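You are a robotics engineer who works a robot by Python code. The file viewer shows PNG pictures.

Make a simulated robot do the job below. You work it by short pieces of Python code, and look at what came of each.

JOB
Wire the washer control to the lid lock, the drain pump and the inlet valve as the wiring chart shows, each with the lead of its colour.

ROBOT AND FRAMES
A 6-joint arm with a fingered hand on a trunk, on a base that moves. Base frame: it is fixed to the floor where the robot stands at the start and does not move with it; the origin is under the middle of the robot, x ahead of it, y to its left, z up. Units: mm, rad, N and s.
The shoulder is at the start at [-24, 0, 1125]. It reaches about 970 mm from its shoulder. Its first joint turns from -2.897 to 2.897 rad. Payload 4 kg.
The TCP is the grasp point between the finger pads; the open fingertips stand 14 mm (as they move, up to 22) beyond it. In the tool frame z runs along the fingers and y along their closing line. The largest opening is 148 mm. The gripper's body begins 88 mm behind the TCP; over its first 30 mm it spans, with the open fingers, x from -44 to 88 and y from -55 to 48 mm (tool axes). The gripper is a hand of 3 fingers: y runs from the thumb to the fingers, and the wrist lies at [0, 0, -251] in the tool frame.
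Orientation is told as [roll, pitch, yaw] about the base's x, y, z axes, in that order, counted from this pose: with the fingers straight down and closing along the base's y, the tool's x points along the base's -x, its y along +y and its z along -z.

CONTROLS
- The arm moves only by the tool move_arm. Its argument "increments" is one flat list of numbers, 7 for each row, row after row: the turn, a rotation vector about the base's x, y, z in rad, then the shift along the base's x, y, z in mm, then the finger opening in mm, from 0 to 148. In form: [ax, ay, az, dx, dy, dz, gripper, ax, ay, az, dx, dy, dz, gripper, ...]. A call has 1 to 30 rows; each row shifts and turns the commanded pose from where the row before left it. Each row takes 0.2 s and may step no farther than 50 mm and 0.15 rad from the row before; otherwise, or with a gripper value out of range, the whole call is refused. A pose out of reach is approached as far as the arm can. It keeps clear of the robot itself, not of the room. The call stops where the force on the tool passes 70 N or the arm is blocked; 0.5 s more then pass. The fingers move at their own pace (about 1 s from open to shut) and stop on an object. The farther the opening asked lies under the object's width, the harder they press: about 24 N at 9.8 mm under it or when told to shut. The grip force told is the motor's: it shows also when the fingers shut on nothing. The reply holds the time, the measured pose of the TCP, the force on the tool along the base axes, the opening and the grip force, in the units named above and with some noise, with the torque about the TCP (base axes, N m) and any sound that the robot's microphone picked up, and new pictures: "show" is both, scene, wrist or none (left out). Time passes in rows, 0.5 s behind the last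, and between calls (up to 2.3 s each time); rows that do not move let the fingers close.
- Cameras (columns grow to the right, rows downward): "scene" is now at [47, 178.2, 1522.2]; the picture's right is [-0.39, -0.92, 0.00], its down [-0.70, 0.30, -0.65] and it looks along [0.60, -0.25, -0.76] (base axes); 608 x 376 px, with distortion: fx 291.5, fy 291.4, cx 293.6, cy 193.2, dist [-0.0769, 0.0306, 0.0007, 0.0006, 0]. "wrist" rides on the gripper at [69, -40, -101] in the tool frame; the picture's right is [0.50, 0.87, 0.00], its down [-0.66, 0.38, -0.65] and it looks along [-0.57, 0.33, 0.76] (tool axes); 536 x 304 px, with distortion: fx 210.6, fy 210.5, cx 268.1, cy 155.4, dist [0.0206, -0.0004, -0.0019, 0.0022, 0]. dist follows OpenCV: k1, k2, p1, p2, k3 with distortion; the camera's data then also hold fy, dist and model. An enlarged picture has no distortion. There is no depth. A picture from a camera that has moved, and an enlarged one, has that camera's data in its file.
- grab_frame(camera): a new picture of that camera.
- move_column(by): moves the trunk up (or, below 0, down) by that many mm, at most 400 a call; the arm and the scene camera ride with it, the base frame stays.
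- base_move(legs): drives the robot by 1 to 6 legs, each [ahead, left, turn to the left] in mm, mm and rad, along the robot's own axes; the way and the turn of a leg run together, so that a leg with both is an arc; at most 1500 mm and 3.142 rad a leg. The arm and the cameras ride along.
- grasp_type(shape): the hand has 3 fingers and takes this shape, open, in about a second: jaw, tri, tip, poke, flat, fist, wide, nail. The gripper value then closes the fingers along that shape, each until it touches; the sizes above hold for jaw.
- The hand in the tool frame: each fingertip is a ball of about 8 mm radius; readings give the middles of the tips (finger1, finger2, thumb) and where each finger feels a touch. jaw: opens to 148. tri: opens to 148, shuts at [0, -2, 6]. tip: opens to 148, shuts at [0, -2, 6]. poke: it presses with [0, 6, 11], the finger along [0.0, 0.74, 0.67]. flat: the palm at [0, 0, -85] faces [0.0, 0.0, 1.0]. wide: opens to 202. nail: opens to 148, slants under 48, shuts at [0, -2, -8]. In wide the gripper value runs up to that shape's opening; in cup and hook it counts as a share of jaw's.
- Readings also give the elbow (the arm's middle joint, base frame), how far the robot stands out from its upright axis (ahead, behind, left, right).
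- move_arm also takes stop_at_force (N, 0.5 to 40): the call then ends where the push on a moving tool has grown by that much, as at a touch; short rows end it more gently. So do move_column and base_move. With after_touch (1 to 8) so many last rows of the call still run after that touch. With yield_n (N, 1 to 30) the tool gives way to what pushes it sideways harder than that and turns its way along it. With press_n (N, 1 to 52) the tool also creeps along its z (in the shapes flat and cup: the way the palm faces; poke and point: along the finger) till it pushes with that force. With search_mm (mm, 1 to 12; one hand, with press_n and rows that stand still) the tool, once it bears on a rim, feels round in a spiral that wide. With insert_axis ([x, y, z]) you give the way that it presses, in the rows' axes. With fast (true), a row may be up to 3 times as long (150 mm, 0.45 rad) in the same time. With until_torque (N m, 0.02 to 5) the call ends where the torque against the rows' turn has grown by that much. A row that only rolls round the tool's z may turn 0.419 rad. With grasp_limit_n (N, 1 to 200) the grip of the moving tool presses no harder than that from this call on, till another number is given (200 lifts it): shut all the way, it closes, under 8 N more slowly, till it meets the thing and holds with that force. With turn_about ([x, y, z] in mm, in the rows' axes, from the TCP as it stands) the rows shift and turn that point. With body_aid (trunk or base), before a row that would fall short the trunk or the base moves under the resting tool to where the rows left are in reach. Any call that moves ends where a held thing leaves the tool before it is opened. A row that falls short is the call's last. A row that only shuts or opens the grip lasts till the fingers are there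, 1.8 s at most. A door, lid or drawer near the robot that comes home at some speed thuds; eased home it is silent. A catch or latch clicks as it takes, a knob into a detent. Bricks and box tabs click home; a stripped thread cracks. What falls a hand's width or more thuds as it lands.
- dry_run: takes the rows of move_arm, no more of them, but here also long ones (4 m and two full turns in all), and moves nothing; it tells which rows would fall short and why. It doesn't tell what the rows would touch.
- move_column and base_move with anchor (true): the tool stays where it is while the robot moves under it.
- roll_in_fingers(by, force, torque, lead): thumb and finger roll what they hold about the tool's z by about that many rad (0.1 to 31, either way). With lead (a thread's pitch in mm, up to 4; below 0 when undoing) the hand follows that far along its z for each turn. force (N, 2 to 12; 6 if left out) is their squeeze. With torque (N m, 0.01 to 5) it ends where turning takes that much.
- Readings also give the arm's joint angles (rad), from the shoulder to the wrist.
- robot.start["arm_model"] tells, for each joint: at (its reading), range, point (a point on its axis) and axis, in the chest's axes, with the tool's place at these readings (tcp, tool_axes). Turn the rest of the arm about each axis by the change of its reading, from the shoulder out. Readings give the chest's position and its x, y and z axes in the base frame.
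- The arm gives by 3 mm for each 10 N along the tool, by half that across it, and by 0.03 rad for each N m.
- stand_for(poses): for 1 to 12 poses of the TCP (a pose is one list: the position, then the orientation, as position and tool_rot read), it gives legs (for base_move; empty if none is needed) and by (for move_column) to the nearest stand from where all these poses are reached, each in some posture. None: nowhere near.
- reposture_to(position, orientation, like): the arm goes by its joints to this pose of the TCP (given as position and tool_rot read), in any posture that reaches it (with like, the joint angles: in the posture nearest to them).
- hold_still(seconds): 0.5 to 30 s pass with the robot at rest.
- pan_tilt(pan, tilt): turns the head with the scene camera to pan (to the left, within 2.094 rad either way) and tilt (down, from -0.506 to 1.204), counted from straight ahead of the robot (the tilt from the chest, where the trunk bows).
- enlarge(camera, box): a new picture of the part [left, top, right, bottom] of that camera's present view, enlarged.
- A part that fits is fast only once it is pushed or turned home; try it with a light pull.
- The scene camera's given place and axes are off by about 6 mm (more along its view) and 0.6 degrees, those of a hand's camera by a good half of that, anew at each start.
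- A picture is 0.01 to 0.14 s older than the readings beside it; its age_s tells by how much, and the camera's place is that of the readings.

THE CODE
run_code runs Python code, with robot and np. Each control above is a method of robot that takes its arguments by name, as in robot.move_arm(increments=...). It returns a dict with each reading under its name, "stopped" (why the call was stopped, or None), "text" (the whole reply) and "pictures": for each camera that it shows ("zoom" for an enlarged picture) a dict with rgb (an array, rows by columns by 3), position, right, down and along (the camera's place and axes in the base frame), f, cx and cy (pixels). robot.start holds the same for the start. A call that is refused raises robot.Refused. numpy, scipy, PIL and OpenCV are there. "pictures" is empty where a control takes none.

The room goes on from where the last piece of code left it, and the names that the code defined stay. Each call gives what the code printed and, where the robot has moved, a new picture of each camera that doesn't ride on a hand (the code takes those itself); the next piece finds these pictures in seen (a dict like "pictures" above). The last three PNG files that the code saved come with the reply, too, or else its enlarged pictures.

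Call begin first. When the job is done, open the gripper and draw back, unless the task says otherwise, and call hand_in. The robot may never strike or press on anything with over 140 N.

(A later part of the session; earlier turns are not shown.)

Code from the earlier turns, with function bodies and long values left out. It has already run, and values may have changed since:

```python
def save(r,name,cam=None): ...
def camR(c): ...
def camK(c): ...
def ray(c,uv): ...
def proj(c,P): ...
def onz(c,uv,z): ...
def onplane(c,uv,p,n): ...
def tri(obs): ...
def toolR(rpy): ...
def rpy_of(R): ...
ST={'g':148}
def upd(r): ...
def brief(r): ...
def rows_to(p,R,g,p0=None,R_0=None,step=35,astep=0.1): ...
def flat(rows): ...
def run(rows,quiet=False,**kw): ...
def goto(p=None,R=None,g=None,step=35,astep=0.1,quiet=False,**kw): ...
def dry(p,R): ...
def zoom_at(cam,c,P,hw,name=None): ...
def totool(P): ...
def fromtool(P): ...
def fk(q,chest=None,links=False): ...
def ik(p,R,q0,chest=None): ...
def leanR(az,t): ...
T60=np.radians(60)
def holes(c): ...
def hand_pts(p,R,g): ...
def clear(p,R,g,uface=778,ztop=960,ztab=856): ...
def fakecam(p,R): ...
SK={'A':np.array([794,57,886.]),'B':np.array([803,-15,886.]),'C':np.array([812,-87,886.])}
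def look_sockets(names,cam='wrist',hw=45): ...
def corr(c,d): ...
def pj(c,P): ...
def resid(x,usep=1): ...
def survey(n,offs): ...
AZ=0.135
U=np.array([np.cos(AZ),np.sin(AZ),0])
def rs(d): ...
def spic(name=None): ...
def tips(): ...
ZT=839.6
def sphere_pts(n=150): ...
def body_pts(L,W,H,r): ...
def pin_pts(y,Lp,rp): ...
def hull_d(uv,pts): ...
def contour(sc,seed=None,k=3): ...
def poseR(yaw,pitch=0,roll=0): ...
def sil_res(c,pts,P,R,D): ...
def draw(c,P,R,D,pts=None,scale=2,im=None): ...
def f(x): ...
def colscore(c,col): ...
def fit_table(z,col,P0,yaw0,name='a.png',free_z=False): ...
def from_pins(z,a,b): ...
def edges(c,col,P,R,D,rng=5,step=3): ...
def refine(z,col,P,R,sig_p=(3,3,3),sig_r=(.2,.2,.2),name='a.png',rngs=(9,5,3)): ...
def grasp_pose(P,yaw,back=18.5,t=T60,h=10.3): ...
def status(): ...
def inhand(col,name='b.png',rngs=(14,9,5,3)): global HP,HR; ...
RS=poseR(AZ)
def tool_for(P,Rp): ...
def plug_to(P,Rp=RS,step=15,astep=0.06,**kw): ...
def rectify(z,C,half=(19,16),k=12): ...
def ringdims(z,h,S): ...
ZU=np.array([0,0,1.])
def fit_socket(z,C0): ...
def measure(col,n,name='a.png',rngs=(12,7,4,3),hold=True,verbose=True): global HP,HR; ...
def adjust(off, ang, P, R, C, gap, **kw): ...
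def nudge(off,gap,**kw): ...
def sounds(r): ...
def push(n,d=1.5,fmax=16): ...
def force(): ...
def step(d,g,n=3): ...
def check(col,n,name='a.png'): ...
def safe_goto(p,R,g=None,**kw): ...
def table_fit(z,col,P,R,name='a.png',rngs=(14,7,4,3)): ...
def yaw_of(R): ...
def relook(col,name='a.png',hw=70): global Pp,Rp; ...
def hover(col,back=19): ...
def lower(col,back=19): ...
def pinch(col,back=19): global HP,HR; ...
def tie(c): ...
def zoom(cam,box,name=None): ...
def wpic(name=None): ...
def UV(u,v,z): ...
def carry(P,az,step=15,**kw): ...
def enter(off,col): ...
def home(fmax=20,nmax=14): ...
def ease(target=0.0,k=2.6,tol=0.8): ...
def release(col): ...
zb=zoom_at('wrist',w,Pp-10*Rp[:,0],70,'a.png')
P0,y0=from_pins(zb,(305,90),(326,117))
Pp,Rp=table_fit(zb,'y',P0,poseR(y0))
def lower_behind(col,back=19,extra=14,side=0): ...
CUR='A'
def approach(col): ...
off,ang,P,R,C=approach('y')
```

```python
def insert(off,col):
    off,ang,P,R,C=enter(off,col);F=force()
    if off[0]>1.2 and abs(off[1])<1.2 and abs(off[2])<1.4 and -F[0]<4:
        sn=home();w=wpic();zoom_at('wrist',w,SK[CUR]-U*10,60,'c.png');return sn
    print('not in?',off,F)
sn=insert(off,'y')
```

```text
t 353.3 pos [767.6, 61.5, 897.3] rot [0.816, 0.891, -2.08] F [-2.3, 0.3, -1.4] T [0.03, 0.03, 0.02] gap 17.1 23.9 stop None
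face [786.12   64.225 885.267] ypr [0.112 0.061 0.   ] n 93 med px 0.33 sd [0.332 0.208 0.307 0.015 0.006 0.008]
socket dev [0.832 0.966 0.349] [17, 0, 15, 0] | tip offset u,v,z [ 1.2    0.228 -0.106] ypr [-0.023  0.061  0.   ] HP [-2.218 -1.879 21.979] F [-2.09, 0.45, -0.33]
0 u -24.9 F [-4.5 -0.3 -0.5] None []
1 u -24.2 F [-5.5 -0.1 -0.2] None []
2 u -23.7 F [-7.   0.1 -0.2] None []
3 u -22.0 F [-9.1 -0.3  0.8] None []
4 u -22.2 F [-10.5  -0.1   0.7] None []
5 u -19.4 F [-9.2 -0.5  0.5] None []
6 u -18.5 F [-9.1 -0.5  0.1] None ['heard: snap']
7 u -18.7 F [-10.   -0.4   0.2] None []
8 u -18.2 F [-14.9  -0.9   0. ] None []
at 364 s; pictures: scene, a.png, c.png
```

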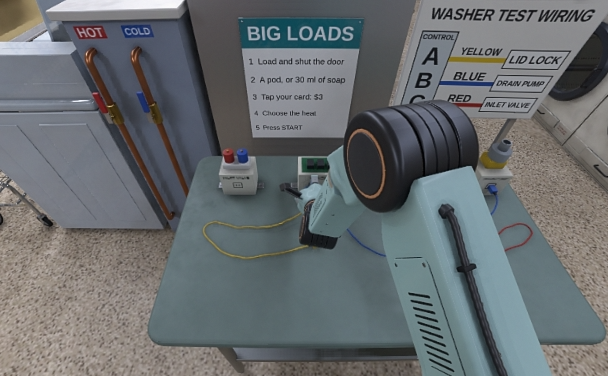

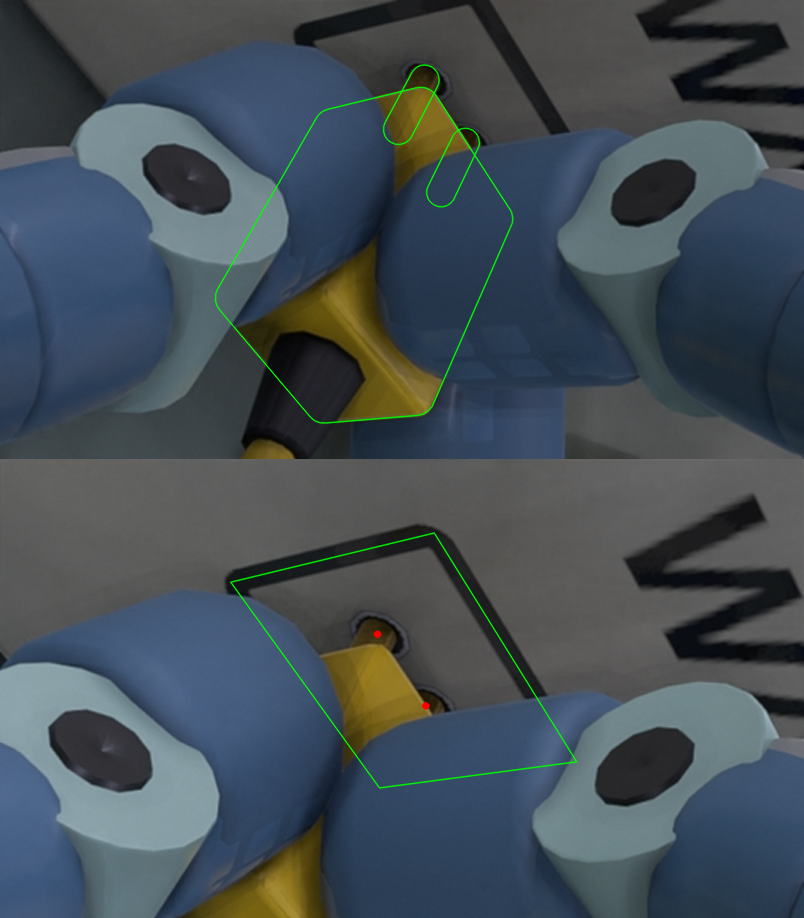

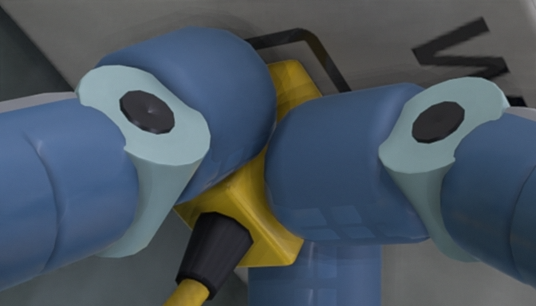

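```python
release('y')
safe_goto(UV(700,-50,960),leanR(-0.2,T60),g=60,quiet=True)
safe_goto(UV(620,-35,940),leanR(-1.3,T60),quiet=True)
safe_goto(UV(615,-35,902),leanR(-1.3,T60))
w=wpic('b.png');zb=zoom_at('wrist',w,UV(612,-45,846),75,'c.png')
```

```text
ease [[-14.4, -0.1, -0.2], [-7.2, -0.4, -0.1], [-1.3, -0.1, -0.7]]
ease [[-1.0, -0.2, -0.6], [2.0, 0.2, -0.4], [2.7, 0.3, -1.5]]
ease [[2.8, -0.4, -1.8], [0.4, -0.2, -0.4]]
g 15 u -19.6 F [-0.5  0.  -0. ] gf 7.4 [[5.6, 3.7, 0.2], [-13.9, 8.6, 4.7], [0.1, -16.7, 6.7]] [None, [-10.9, 5.1, 4.8], [-3.3, -11.3, 6.5]] [] None
g 20 u -19.3 F [-0.7  0.2  0.9] gf 0.1 [[6.7, 4.0, 1.3], [-14.3, 9.6, 5.8], [0.0, -17.2, 5.9]] [None, [-11.2, 3.6, 5.7], [-3.4, -11.5, 5.3]] [] None
g 24 u -20.6 F [-0.2 -0.1 -0. ] gf 0.1 [[14.6, 9.0, 5.3], [-16.9, 10.2, 6.3], [0.3, -19.0, 5.8]] [[18.4, 10.2, 12.5], None, None] [] None
g 28 u -22.2 F [-0.1 -0.1 -0.1] gf 0.1 [[19.0, 11.0, 6.0], [-19.1, 11.5, 6.4], [-0.1, -21.7, 5.5]] None [] None
g 32 u -30.3 F [-0.   0.1 -0.1] gf 0.0 [[20.8, 11.4, 6.3], [-20.8, 12.8, 5.9], [0.0, -24.2, 5.5]] None [] None
g 40 u -38.6 F [-0.2 -0.1  0.1] gf 0.1 [[24.0, 14.0, 7.1], [-23.6, 13.7, 5.8], [-0.9, -27.4, 6.7]] None [] None
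face [792.03   63.549 883.868] ypr [0.121 0.008 0.005] n 145 med px 0.14 sd [0.307 0.109 0.224 0.011 0.009 0.006]
socket dev [-1.352 -0.05  -0.344] [12, 5, 6, 3] face offset [ 0.357 -0.017 -0.273] ypr [-0.014  0.008  0.005]
t 385.6 pos [615.5, 46.4, 902.4] rot [0.714, 0.853, 2.699] F [0.5, 0.1, 0.2] T [0.0, 0.03, 0.0] gap 60.7 0.1 stop None
at 386 s; pictures: scene, a.png, b.png, c.png
```

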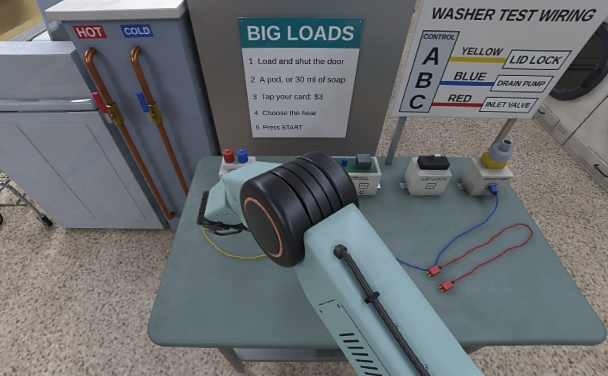

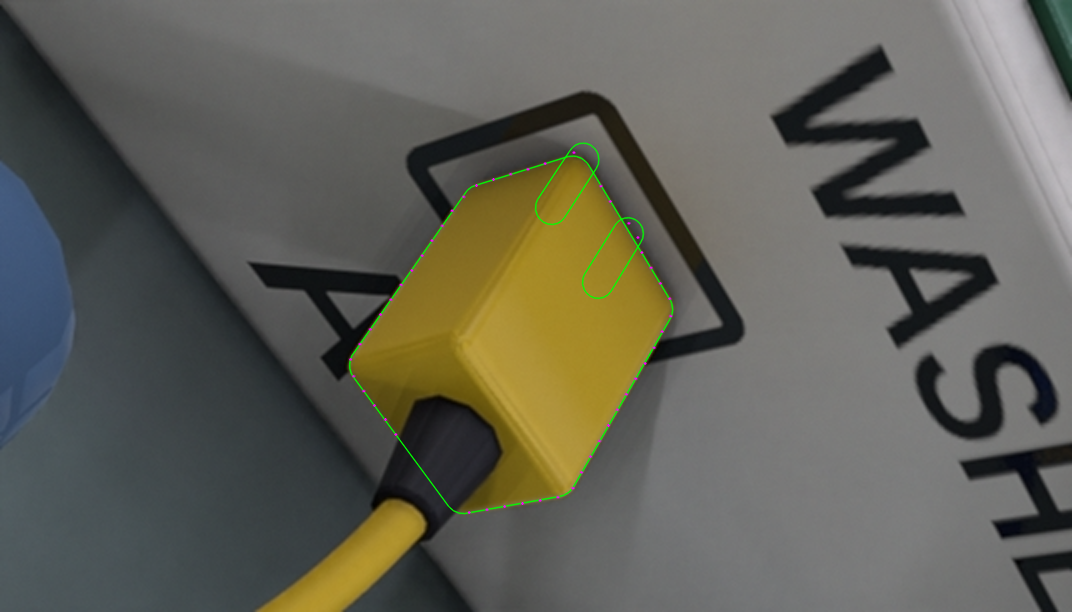

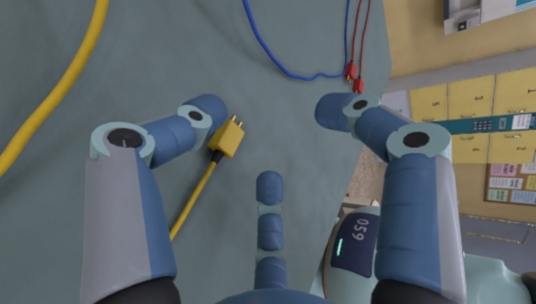

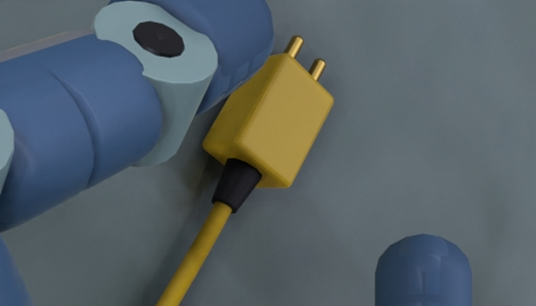

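```python
P0,y0=from_pins(zb,(298,40),(321,63));Pp,Rp=table_fit(zb,'y',P0,poseR(y0))
hover('y');r=lower('y');wpic('b.png')
```

```text
face [623.518  21.949 847.533] ypr [-1.18   0.009  0.006] n 152 med px 0.23 sd [0.092 0.199 0.261 0.009 0.014 0.005]
face [623.43   22.534 847.831] ypr [-1.18   0.01   0.004] n 112 med px 0.2 sd [0.152 0.366 0.418 0.009 0.014 0.007]
tips in plug frame [[1.3, 0.4, 58.7], [-18.9, -24.6, 23.4], [-18.6, 23.3, 23.5]]
t 390.8 pos [616.8, 39.8, 864.6] rot [0.721, 0.847, 2.825] F [0.2, -0.1, -0.1] T [0.02, 0.02, -0.05] gap 38.1 0.1 stop None
gap 38.1 gf 0.1 tips [[22.7, 13.3, 5.5], [-23.1, 14.9, 5.8], [0.0, -26.7, 6.0]] touch None
face [623.626  21.843 845.856] ypr [-1.175  0.005  0.01 ] n 189 med px 0.02 sd [0.066 0.173 0.171 0.007 0.011 0.005]
tips in plug frame [[-1.3, 0.5, 38.8], [-20.5, -23.9, 5.1], [-20.5, 23.7, 4.1]]
at 391 s; pictures: scene, a.png, b.png
```

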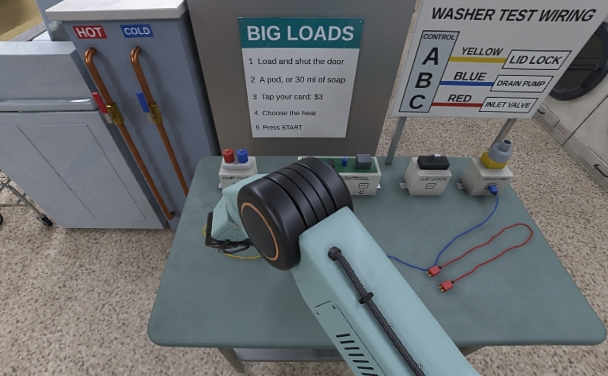

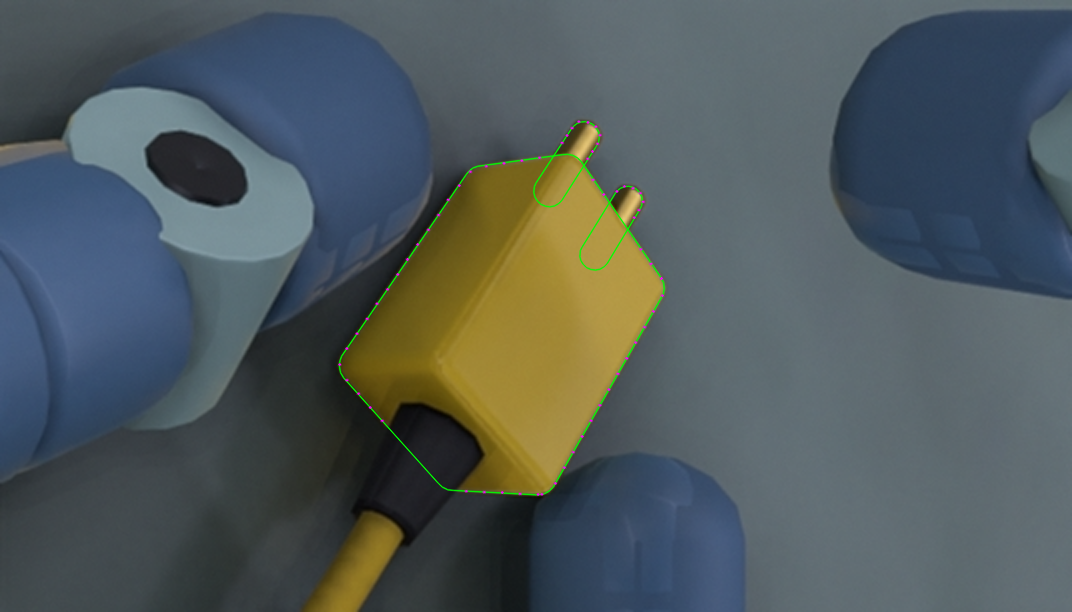

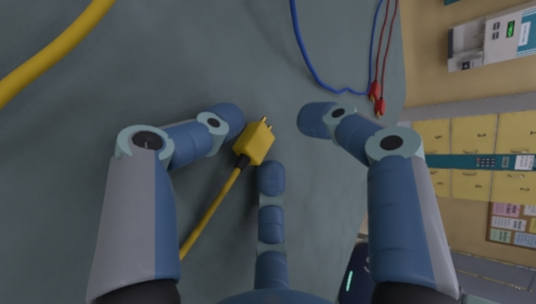

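```python
pinch('y',back=18.5)
r=run([[0,0,0,0,0,4,5]]*5);status()
z,P,R=inhand('y',name='b.png')
if r['touch'] and all(t is not None for t in r['touch']):
    carry(P+[0,0,55],yaw_of(R),quiet=True)
    carry(UV(665,-240,925),-1.0)
    carry(UV(725,-385,910),-0.4)
    CUR='lock';carry(SK[CUR]-U*40+ZU*4,AZ);status()
    off,ang,P,R,C=measure('y',CUR,name='c.png')
```

```text
t 395.2 pos [615.7, 40.1, 862.3] rot [0.719, 0.847, 2.825] F [-0.2, 0.4, -0.2] T [0.03, -0.01, -0.02] gap 29.6 0.1 stop stopped in row 9: the force on the tool changed by as much as was asked; the commanded pose now lies on the row's line, as far along as the tool got
gap 29.6 gf 0.1 tips [[20.0, 11.9, 5.7], [-20.6, 11.8, 6.1], [0.0, -22.7, 6.5]] touch [None, None, [-5.0, -25.2, 15.3]]
t 397.8 pos [615.3, 41.9, 860.1] rot [0.719, 0.847, 2.825] F [0.1, 0.9, 0.9] T [-0.01, -0.01, 0.04] gap 24.6 0.0 stop stopped in row 5: the force on the tool changed by as much as was asked; the commanded pose now lies on the row's line, as far along as the tool got
gap 24.6 gf 0.0 tips [[18.3, 11.0, 6.0], [-18.1, 10.8, 5.6], [0.3, -21.0, 6.5]] touch [None, None, [-4.4, -21.9, 15.7]]
t 398.7 pos [616.2, 40.6, 860.0] rot [0.719, 0.847, 2.825] F [-0.2, 0.6, 0.9] T [0.01, -0.04, -0.01] gap 22.8 3.5 stop None
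gap 22.8 gf 3.5 tips [[13.0, 8.0, 4.4], [-14.8, 10.3, 4.6], [0.2, -17.7, 4.9]] touch [None, [-12.1, 4.0, 4.8], [-3.2, -12.1, 6.4]]
16 6.5 [None, [-18.4, -8.9, 3.4], [-17.4, 8.7, 3.3]]
11 11.7 [[-14.2, -4.1, 7.9], [-18.1, -8.7, 3.1], [-17.4, 9.0, 2.6]]
5 16.9 [[-14.2, -1.4, 7.4], [-18.6, -9.3, 3.4], [-18.0, 8.1, 2.6]]
face [626.256  18.54  846.335] ypr [-1.123 -0.004 -0.011] n 120 med px 0.33 sd [0.096 0.335 0.29  0.009 0.012 0.006]
[ 1.497 -0.551 25.78 ]
t 403.7 pos [615.4, 39.1, 879.7] rot [0.719, 0.847, 2.825] F [-0.5, -0.7, -0.4] T [-0.02, -0.02, 0.02] gap 17.2 16.9 stop None
gap 17.2 gf 16.9 tips [[0.7, 1.3, -1.8], [-14.0, 7.9, 5.3], [-0.2, -16.1, 5.4]] touch [[-2.7, -0.9, 5.7], [-12.0, 3.7, 5.1], [-1.9, -10.7, 6.1]]
face [625.067  18.959 867.437] ypr [-1.133  0.023 -0.001] n 108 med px 0.44 sd [0.11  0.445 0.406 0.01  0.012 0.007]
in tool [ 0.91  -0.813 25.466]
t 408.6 pos [680.6, -130.1, 938.5] rot [0.743, 0.86, 2.97] F [-0.4, 0.7, -0.1] T [-0.01, 0.01, 0.03] gap 16.6 18.5 stop None
t 411.3 pos [748.9, -275.5, 920.7] rot [0.748, 0.865, -2.701] F [0.6, 0.4, 0.0] T [0.04, 0.04, 0.0] gap 17.1 24.2 stop None
t 413.6 pos [778.9, -295.6, 900.9] rot [0.738, 0.864, -2.173] F [0.6, 0.0, 0.4] T [0.01, 0.04, 0.0] gap 17.2 23.6 stop None
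gap 17.2 gf 23.6 tips [[0.4, 1.0, -2.6], [-14.0, 7.9, 5.3], [-0.4, -14.4, 4.9]] touch [[-2.4, -3.3, 4.9], [-12.3, 3.2, 5.1], [-1.7, -10.5, 4.9]]
face [ 801.888 -293.301  886.8  ] ypr [0.105 0.047 0.012] n 93 med px 0.48 sd [0.367 0.23  0.357 0.014 0.008 0.008]
socket dev [ 0.075 -1.218  0.33 ] [17, 17, 21, 21] | tip offset u,v,z [-31.46   -0.367   0.802] ypr [-0.03   0.047  0.012] HP [-0.977 -0.866 26.598] F [0.02, -0.24, -0.26]
at 414 s; pictures: scene, a.png, b.png, c.png
```

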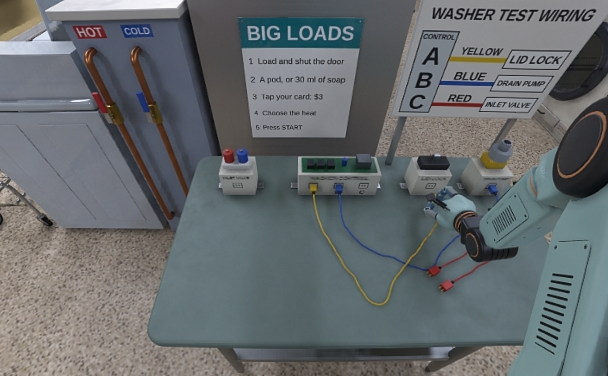

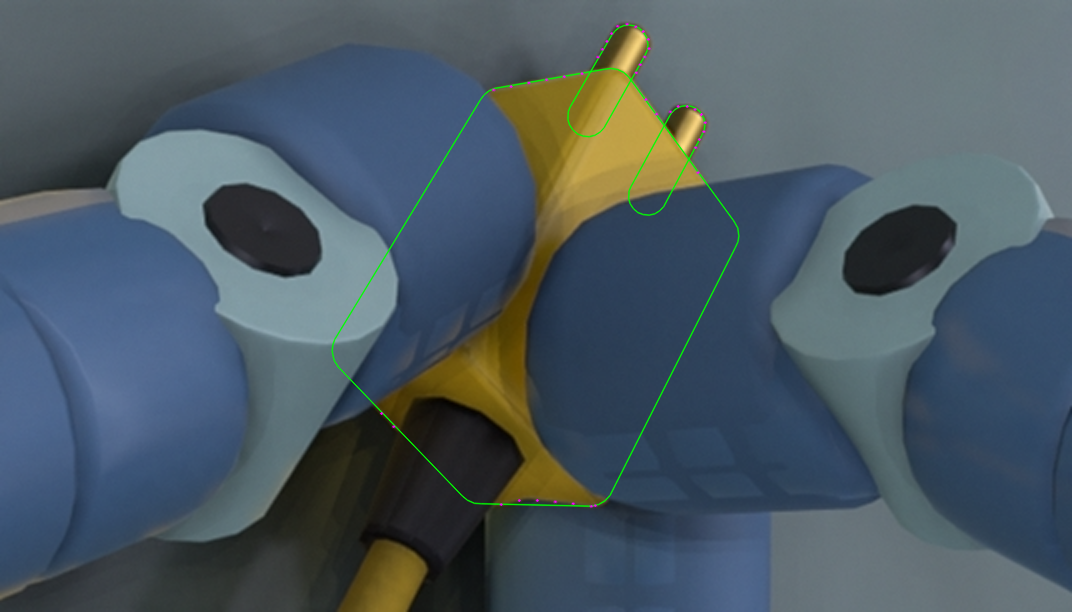

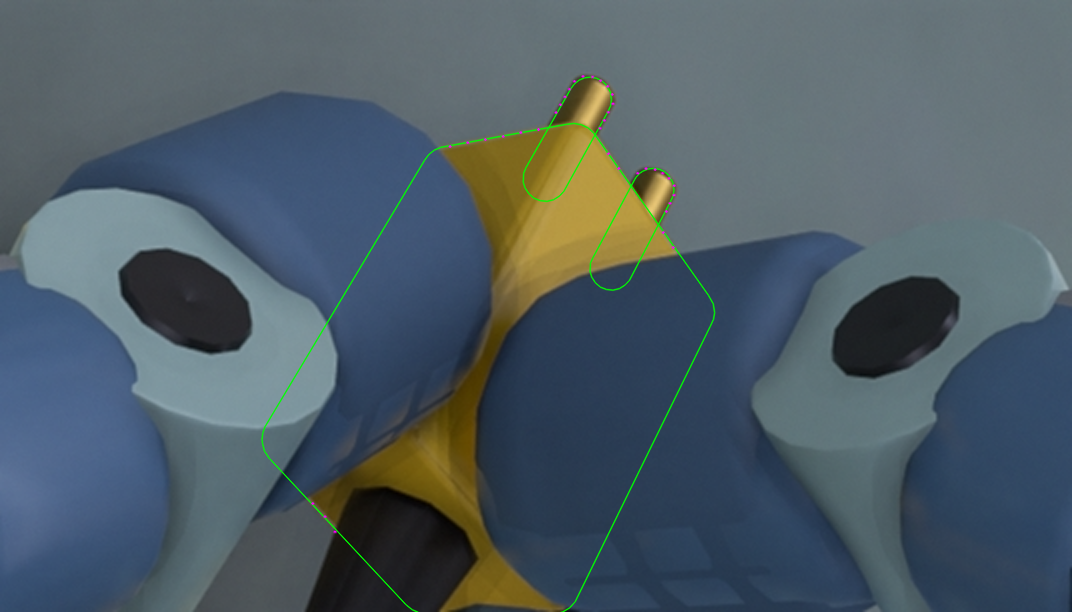

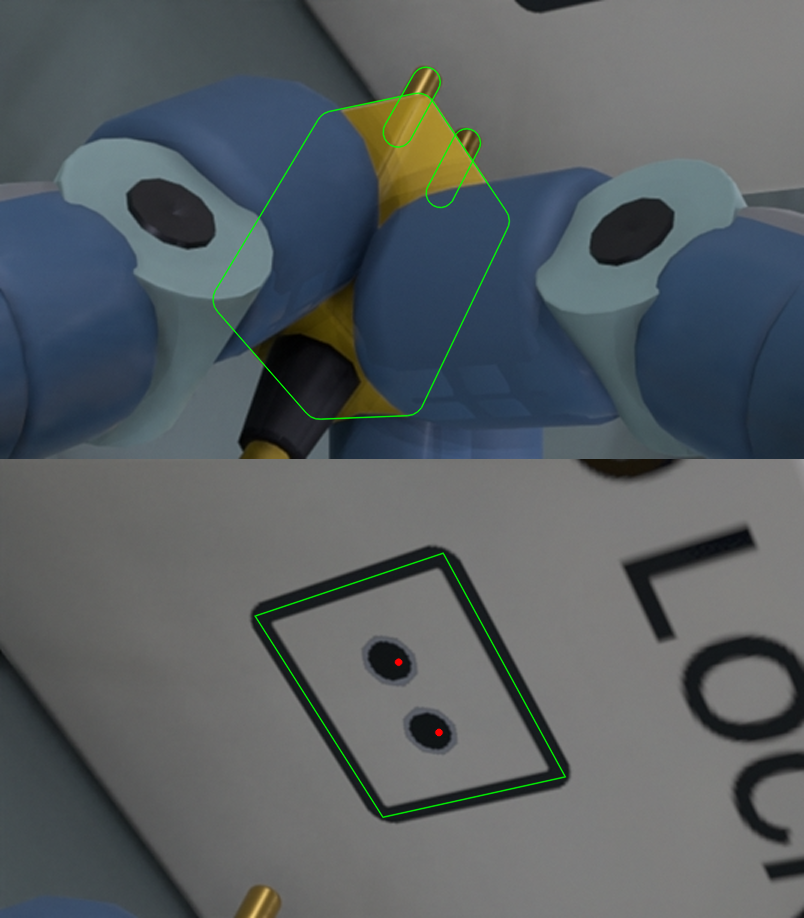

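```python
off,ang,P,R,C=approach('y');status()
```

```text
face [ 802.157 -293.508  886.615] ypr [0.104 0.046 0.01 ] n 93 med px 0.5 sd [0.387 0.243 0.371 0.014 0.009 0.008]
socket dev [ 0.038 -1.239  0.392] [17, 17, 21, 21] | tip offset u,v,z [-31.184  -0.593   0.564] ypr [-0.031  0.046  0.01 ] HP [-1.205 -0.73  26.953] F [-0.17, -0.06, -0.58]
face [ 822.11  -290.398  884.454] ypr [ 0.144 -0.007  0.003] n 96 med px 0.52 sd [0.379 0.214 0.331 0.014 0.008 0.008]
socket dev [ 1.118 -1.748 -0.75 ] [17, 17, 20, 17] | tip offset u,v,z [-12.061   0.66    0.012] ypr [ 0.009 -0.007  0.003] HP [-1.326 -0.919 26.87 ] F [0.01, 0.18, 0.24]
face [ 829.302 -290.126  885.273] ypr [ 0.133 -0.006 -0.003] n 94 med px 0.49 sd [0.4   0.225 0.344 0.014 0.009 0.008]
socket dev [ 1.013 -1.142  0.255] [17, 14, 18, 12] | tip offset u,v,z [-4.792 -0.743 -0.185] ypr [-0.002 -0.006 -0.003] HP [-1.048 -1.159 27.073] F [-0.08, 0.25, -0.61]
gap 17.0 gf 23.9 tips [[-0.1, 0.3, -2.2], [-14.0, 7.9, 5.3], [-0.4, -14.4, 4.9]] touch [[-2.5, -4.2, 5.2], [-12.4, 3.7, 5.0], [-2.1, -10.8, 5.5]]
at 418 s; pictures: scene, a.png, b.png
```

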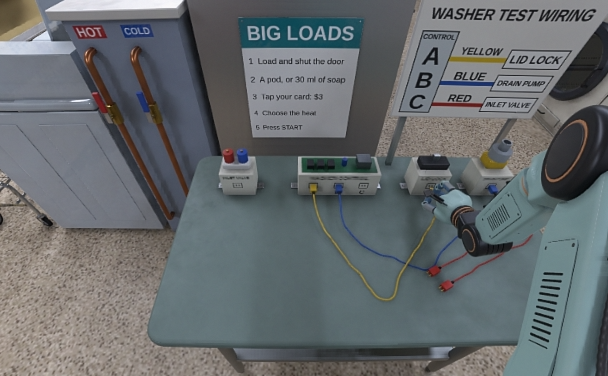

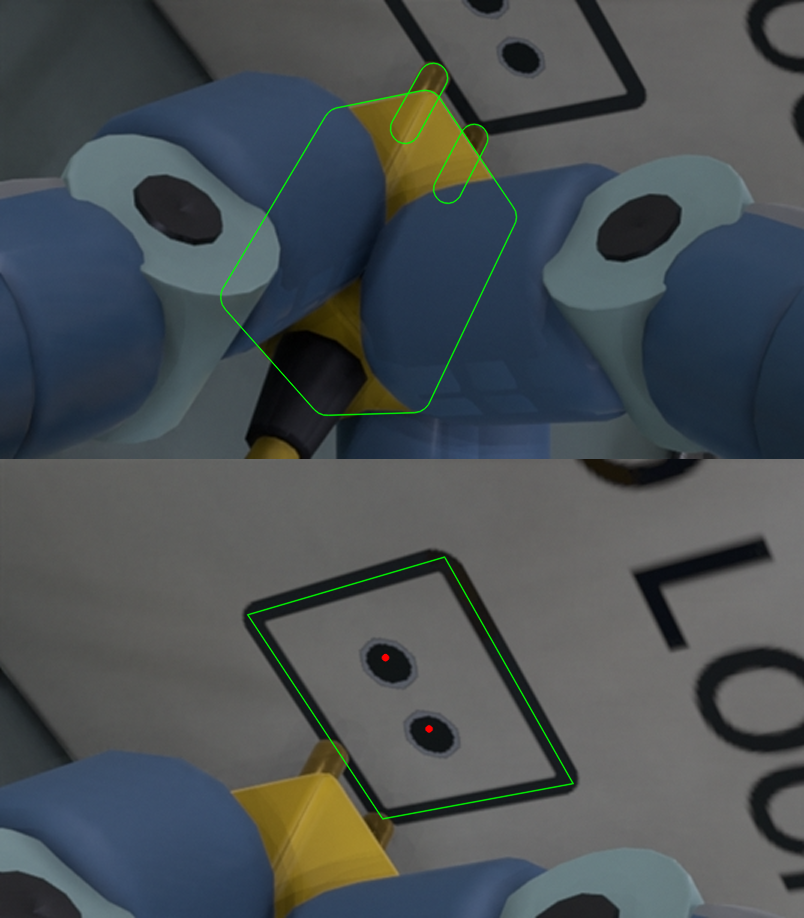

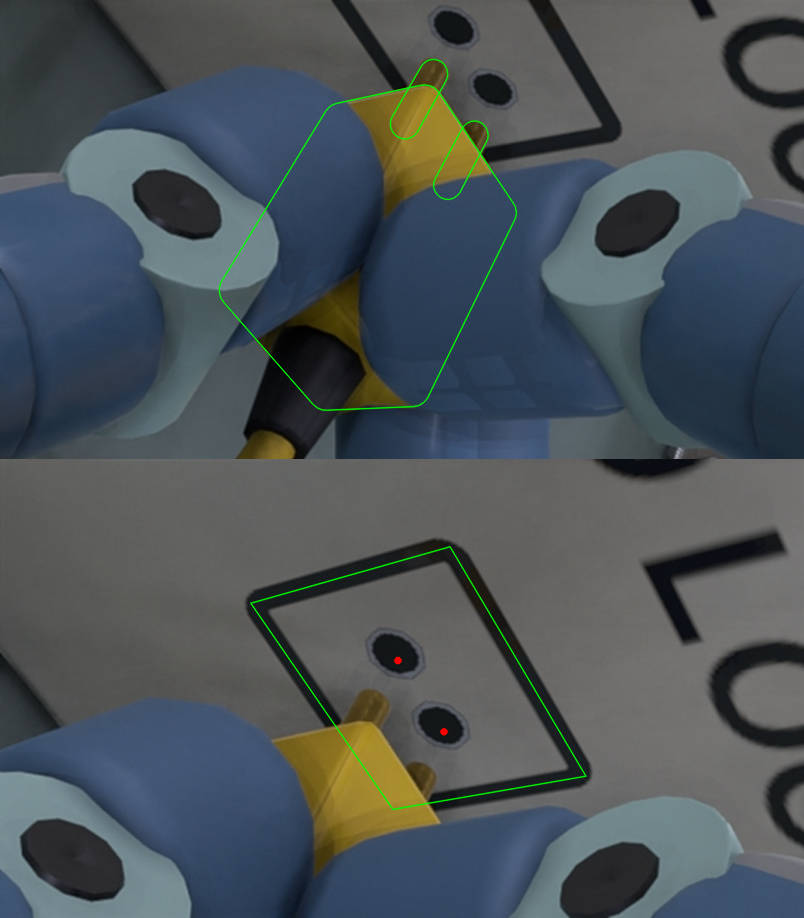

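```python
sn=insert(off*[1,0.7,1],'y');print(sn)
```

```text
t 420.4 pos [812.2, -292.1, 898.5] rot [0.806, 0.888, -2.096] F [-1.7, 0.1, -0.6] T [0.0, 0.02, -0.02] gap 17.0 24.3 stop None
face [ 835.427 -288.64   885.242] ypr [ 0.115  0.034 -0.011] n 86 med px 0.45 sd [0.395 0.228 0.348 0.015 0.008 0.008]
socket dev [ 0.489 -1.03   0.508] [17, 0, 19, 4] | tip offset u,v,z [ 1.994 -0.36  -0.821] ypr [-0.02   0.034 -0.011] HP [-1.126 -1.563 26.948] F [-2.17, -0.07, -0.49]
0 u -29.0 F [-3.6 -0.6 -0.3] None []
1 u -27.2 F [-5.   0.2 -0.1] None []
2 u -25.6 F [-5.8  0.  -0.2] None []
3 u -24.5 F [-8.5 -0.6  0.7] None []
4 u -24.5 F [-9.   0.2  0.3] None []
5 u -24.0 F [-10.7   0.2   0.2] None []
6 u -24.0 F [-12.6   0.7   0.1] None []
7 u -19.4 F [-9.4  0.3 -0. ] None ['heard: snap']
8 u -19.0 F [-11.   -0.5  -0.4] None []
9 u -20.0 F [-13.2   0.5  -0.4] None []
7
at 433 s; pictures: scene, a.png, c.png
```

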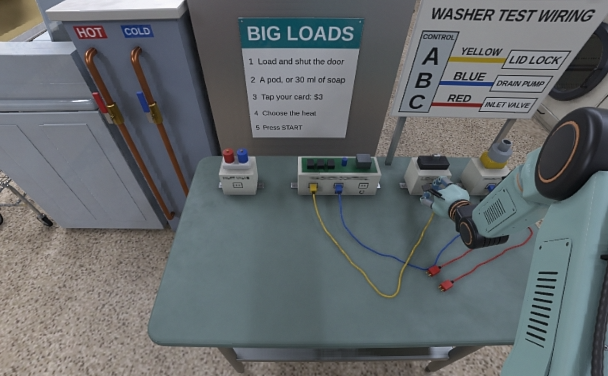

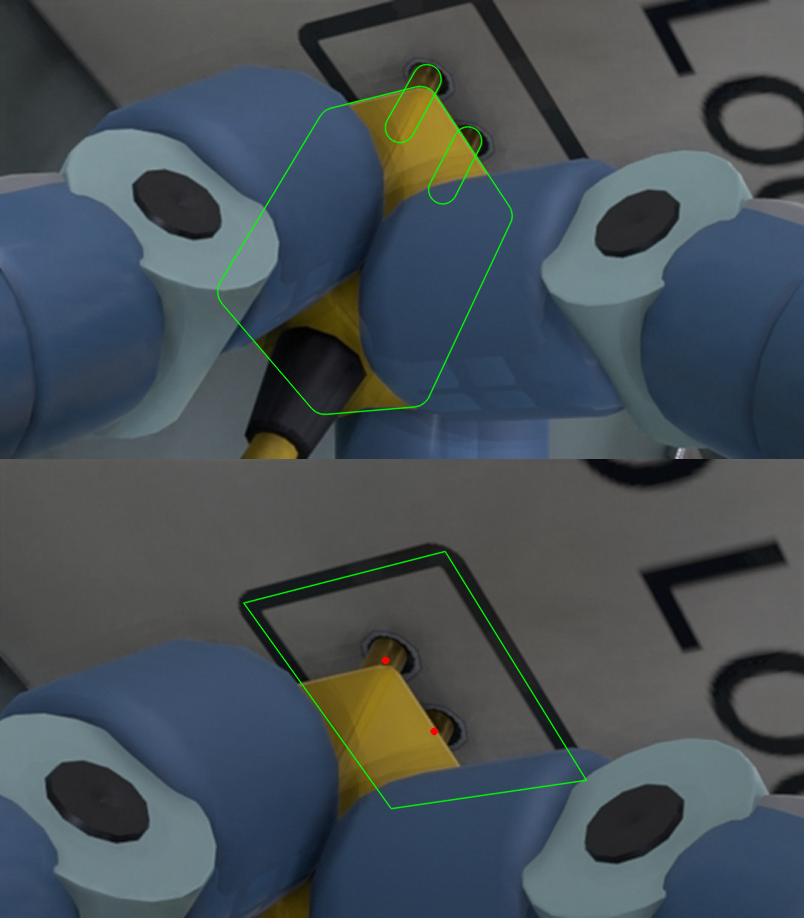

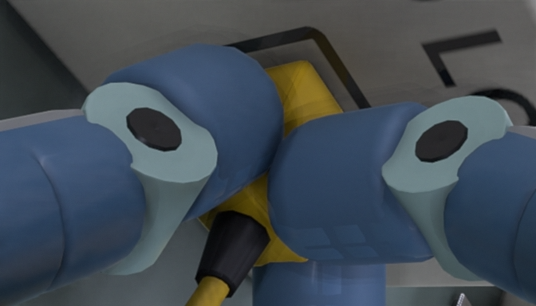

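```python
release('y')
safe_goto(UV(720,-430,990),leanR(AZ,T60),g=60,quiet=True)
zr=zoom('scene',[390,240,492,303],'c.png')
```

```text
ease [[-13.1, 0.3, -0.3], [-7.8, -1.2, -1.3], [-3.7, -1.7, -1.2], [-1.2, 0.1, -0.8]]
ease [[-0.6, -0.3, -0.6], [1.4, -0.1, -0.2], [4.5, 0.3, -1.5], [2.5, 0.0, -0.8]]
ease [[2.9, -0.1, 0.1], [2.3, -0.2, -0.3], [-1.9, 0.0, -0.4], [-0.2, 0.1, 1.7]]
g 15 u -21.8 F [-0.6  0.3  0.7] gf 8.7 [[5.4, 3.6, 1.6], [-13.6, 8.8, 6.4], [0.4, -16.5, 5.0]] [None, [-12.1, 4.4, 5.1], [-2.4, -11.0, 4.9]] [] None
g 20 u -21.6 F [-0.8  0.4  0.5] gf 0.0 [[5.8, 2.9, 1.6], [-16.1, 10.0, 5.1], [0.5, -18.3, 6.6]] [None, [-12.3, 3.6, 5.9], [-2.0, -11.9, 6.6]] [] None
g 24 u -21.5 F [ 0.  -0.2  0.1] gf 0.2 [[6.6, 3.6, 1.5], [-17.0, 9.6, 5.7], [0.0, -18.9, 4.9]] None [] None
g 28 u -24.5 F [-0.3 -0.1  0. ] gf 0.0 [[19.4, 11.6, 5.0], [-17.9, 11.1, 5.9], [-0.2, -21.4, 5.9]] None [] None
g 32 u -32.5 F [-0.1  0.1 -0. ] gf 0.0 [[19.9, 11.9, 5.8], [-20.3, 12.5, 6.2], [0.0, -23.8, 5.6]] None [] None
g 40 u -40.0 F [-0.4  0.2  0.1] gf 0.0 [[23.4, 14.4, 5.2], [-24.0, 14.0, 6.8], [-0.2, -27.9, 5.4]] None [] None
face [ 843.044 -288.785  886.334] ypr [ 0.136 -0.015  0.005] n 138 med px 0.07 sd [0.305 0.105 0.225 0.01  0.009 0.006]
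socket dev [ 0.93  -2.12   1.573] [10, 5, 5, 3] face offset [ 0.277 -0.266 -0.49 ] ypr [ 0.001 -0.015  0.005]
at 455 s; pictures: scene, a.png, b.png, c.png
```

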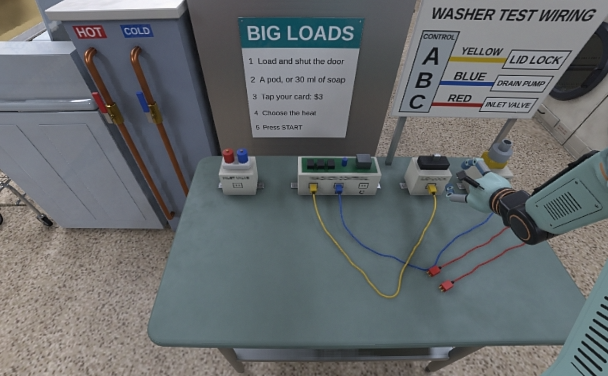

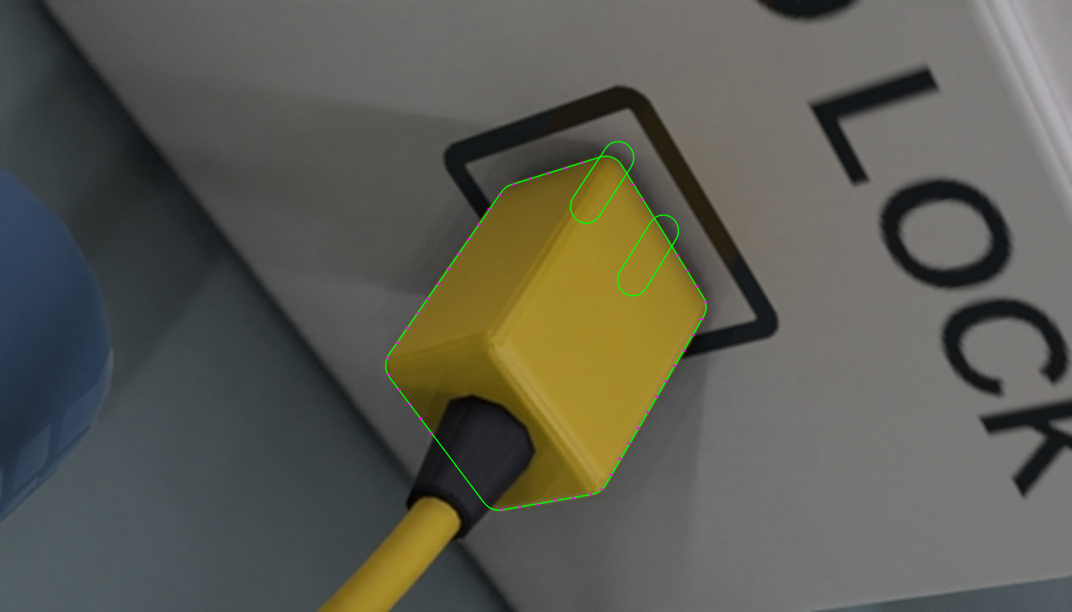

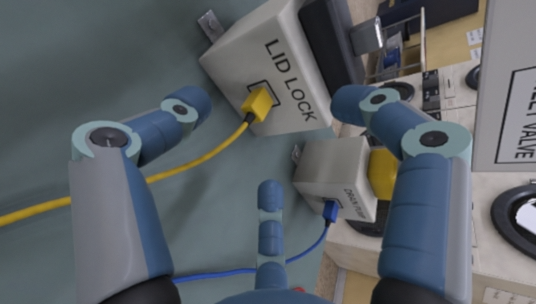

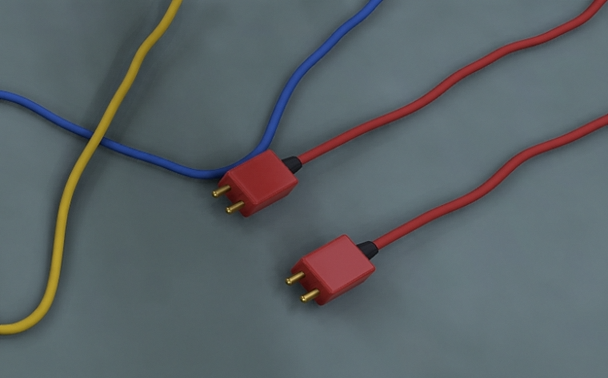

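```python
P0,y0=from_pins(zr,(230,210),(216,194));print(P0,y0,P0@RS)
P02,y02=from_pins(zr,(305,298),(290,281));print(P02,y02)
print(onz(zr,(255,185),ZT+10),onz(zr,(292,163),ZT+7))
Pp=P0;Rp=poseR(2.15)
pg,Rg=grasp_pose(Pp,2.15)
print(ik(pg,Rg,[0.632,1.147,0,1.133,-2.627,-1.741,1.36]))
safe_goto(UV(660,-390,990),leanR(1.2,T60),quiet=True)
safe_goto(UV(570,-360,970),leanR(2.15,T60),quiet=True)
safe_goto(pg+[0,0,45],Rg)
print(ST['r']['joint angles'])
w=wpic('b.png');zb=zoom_at('wrist',w,Pp-10*Rp[:,0],75,'a.png')
```

```text
[ 570.487 -256.291  846.9  ] 2.1868344037157463 [ 530.802 -330.741  846.9  ]
[ 534.293 -280.963  846.9  ] 2.193147771311711
[ 574.857 -264.19   849.6  ] [ 589.765 -283.75   846.6  ]
(array([ 0.581,  1.073,  0.   ,  1.269, -2.631, -1.681,  1.335]), np.float64(8.205947909463538e-12))
t 461.2 pos [580.4, -271.4, 906.7] rot [0.716, 0.85, -0.135] F [-0.7, -0.6, 0.4] T [-0.03, -0.01, -0.02] gap 60.7 0.1 stop None
[0.586, 0.984, 0.0, 1.307, -2.63, -1.728, 1.358]
at 461 s; pictures: scene, b.png, a.png
```

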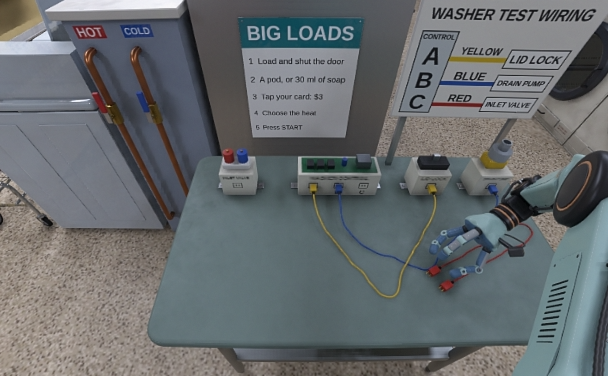

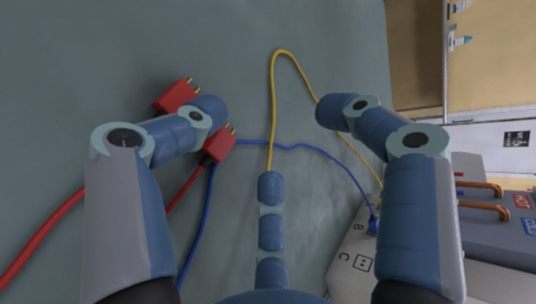

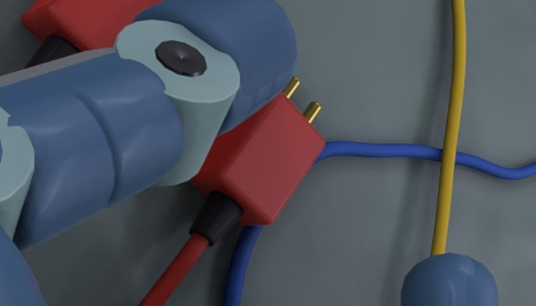

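```python
P0,y0=from_pins(zb,(295,81),(317,105));Pp,Rp=table_fit(zb,'r',P0,poseR(y0))
Rf=poseR(yaw_of(Rp))
for uv in [(180,285),(190,258),(200,232),(207,200),(213,172),(237,142),(262,143),(288,147)]: print(uv,((onz(w,uv,ZT+2.2)-Pp)@Rf).round(1))
for uv in [(375,5),(330,42),(295,80),(275,120),(263,150),(215,173),(160,163),(100,140)]: print(uv,((onz(zr,uv,ZT+2.2)-Pp)@Rf).round(1))
print('r2',((P02-Pp)@Rf).round(1))
for uv in [(360,130),(440,92),(400,235),(480,195)]: print('red cord',uv,((onz(zr,uv,ZT+2.2)-Pp)@Rf).round(1))
```

```text
face [ 569.592 -256.45   846.681] ypr [ 2.168 -0.006  0.003] n 135 med px 0.17 sd [0.076 0.357 0.465 0.012 0.016 0.007]
(180, 285) [-111.5  -43.4   -4.9]
(190, 258) [-93.7 -38.7  -4.9]
(200, 232) [-75.  -34.1  -4.9]
(207, 200) [-52.4 -23.5  -4.9]
(213, 172) [-31.5 -13.7  -4.9]
(237, 142) [  4.9 -17.1  -4.9]
(262, 143) [ 26.4 -42.6  -4.9]
(288, 147) [ 52.8 -79.5  -4.9]
(375, 5) [-134.6  -46.6   -4.9]
(330, 42) [-99.7 -41.   -4.9]
(295, 80) [-69.7 -33.1  -4.9]
(275, 120) [-46.2 -21.7  -4.9]
(263, 150) [-30.3 -12.8  -4.9]
(215, 173) [ -2.8 -13.8  -4.9]
(160, 163) [ 15.9 -28.4  -4.9]
(100, 140) [ 32.5 -49.1  -4.9]
r2 [-0.4 43.   0.2]
red cord (360, 130) [-77.3  -0.9  -4.9]
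red cord (440, 92) [-125.5    1.1   -4.9]
red cord (400, 235) [-54.4  43.8  -4.9]
red cord (480, 195) [-100.8   45.8   -4.9]
at 461 s; pictures: a.png
```

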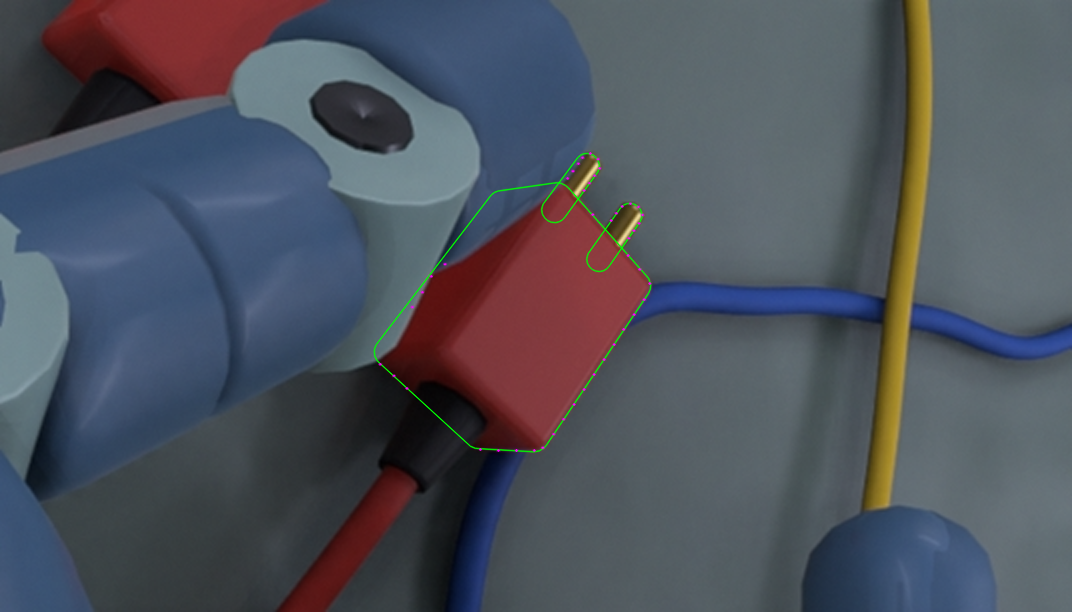

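```python
pg,Rg=grasp_pose(Pp,yaw_of(Rp),back=18.5);f_=Rf[:,0];l_=Rf[:,1]
safe_goto(pg+[0,0,35]-f_*72+l_*3,Rg,g=46,quiet=True)
for g in (38,32): run([[0,0,0,0,0,0,g]]*2,quiet=True)
print(ST['r']['joint angles'])
goto(pg+[0,0,10]-f_*72+l_*3,Rg,step=8,quiet=True)
r=run([[0,0,0,0,0,-1,32]]*14,stop_at_force=2);status();print(((tips()-Pp)@Rf).round(1),tips()[:,2]-ZT)
for t in r.get('touch') or []:
    if t is not None: print(((fromtool(t)-Pp)@Rf).round(1))
wpic('a.png');zoom('scene',[405,215,507,278],'b.png')
```

```text
[0.634, 1.182, 0.0, 0.892, -2.662, -1.937, 1.415]
t 468.6 pos [617.4, -332.4, 862.8] rot [0.716, 0.849, -0.11] F [-0.7, 0.6, 1.2] T [-0.01, 0.04, 0.0] gap 31.6 0.0 stop stopped in row 13: the force on the tool changed by as much as was asked; the commanded pose now lies on the row's line, as far along as the tool got
gap 31.6 gf 0.0 tips [[20.7, 11.5, 5.9], [-19.9, 12.3, 6.3], [0.5, -23.3, 5.4]] touch [None, None, [-5.2, -24.9, 14.8]]
[[-72.8   3.7  33.7]
 [-89.7 -17.4   3.4]
 [-90.7  23.6   3.7]] [40.784 10.457 10.779]
[-85.4  22.2  -6. ]
at 469 s; pictures: scene, a.png, b.png
```

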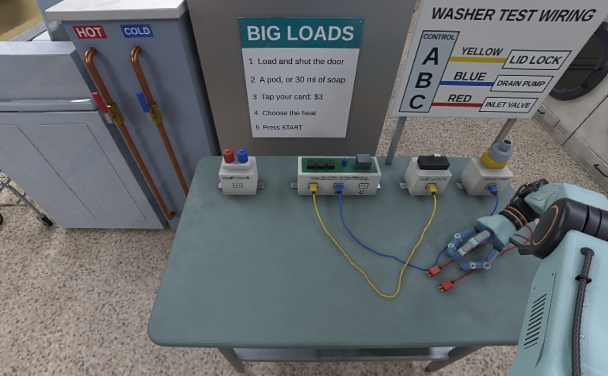

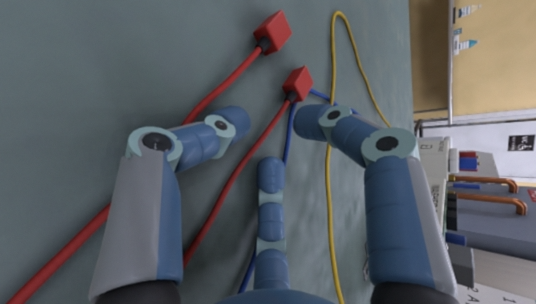

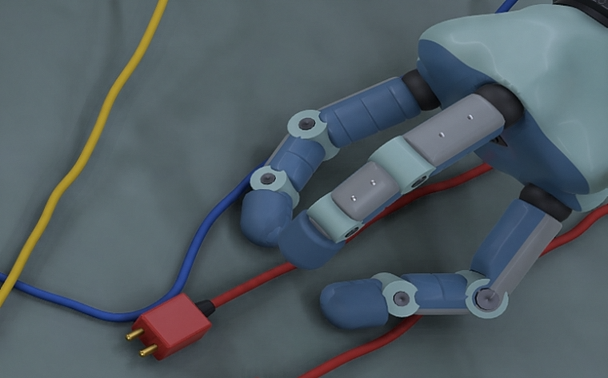

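```python
run([[0,0,0,0,0,0.8,32]],quiet=True)
r=run([[0,0,0,*(f_*3-l_*0.45),32]]*15,stop_at_force=3);status();print(((tips()-Pp)@Rf).round(1),tips()[:,2]-ZT)
wpic('a.png');zoom('scene',[400,225,502,288],'b.png')
```

```text
t 471.4 pos [605.7, -310.9, 862.7] rot [0.716, 0.849, -0.11] F [-0.4, -0.4, 0.4] T [0.0, 0.01, 0.04] gap 31.4 0.1 stop stopped in row 10: the force on the tool changed by as much as was asked; the commanded pose now lies on the row's line, as far along as the tool got
gap 31.4 gf 0.1 tips [[20.7, 11.5, 5.9], [-19.9, 12.3, 6.3], [0.0, -24.4, 5.5]] touch [None, None, [-5.1, -26.0, 14.7]]
[[-48.4   1.2  33.6]
 [-65.3 -19.8   3.3]
 [-66.7  21.9   2.7]] [40.684 10.357  9.776]
at 471 s; pictures: scene, a.png, b.png
```

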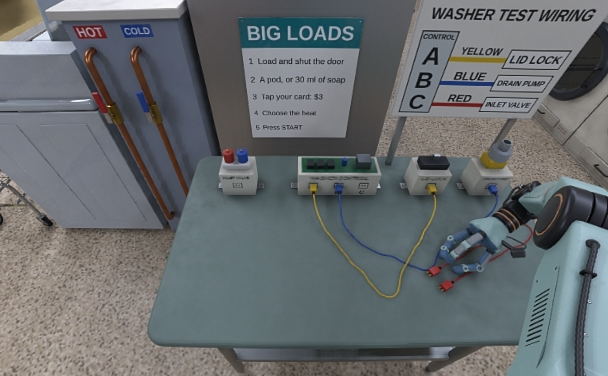

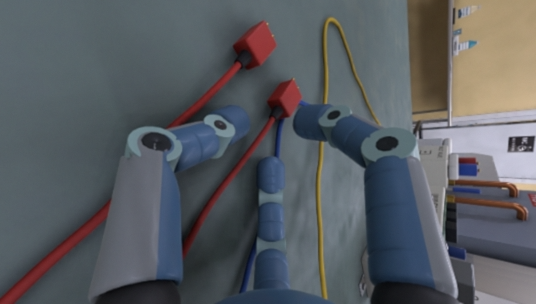

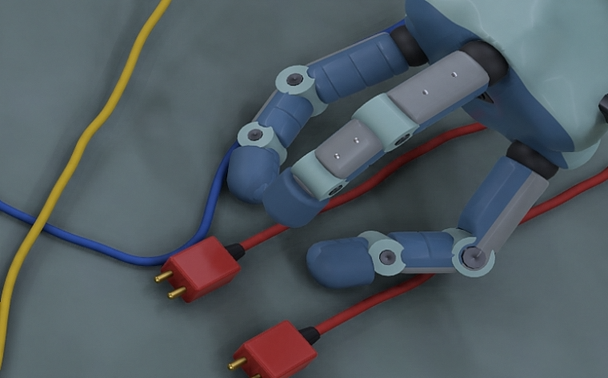

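```python
run([[0,0,0,0,0,1.0,32]],quiet=True)
r=run([[0,0,0,*(f_*2.2-l_*0.8),32]]*11,stop_at_force=3.5);status();print(((tips()-Pp)@Rf).round(1),tips()[:,2]-ZT)
wpic('a.png');zoom('scene',[400,225,502,288],'b.png')
```

```text
t 474.5 pos [599.6, -285.8, 863.1] rot [0.716, 0.849, -0.111] F [0.6, -1.7, 0.7] T [-0.06, -0.07, -0.04] gap 32.0 0.0 stop None
gap 32.0 gf 0.0 tips [[20.7, 11.5, 5.9], [-20.9, 11.7, 6.1], [0.0, -24.4, 5.5]] touch None
[[-24.2  -7.8  34. ]
 [-41.9 -28.9   2.8]
 [-42.5  12.8   3.1]] [41.084  9.845 10.176]
at 475 s; pictures: scene, a.png, b.png
```

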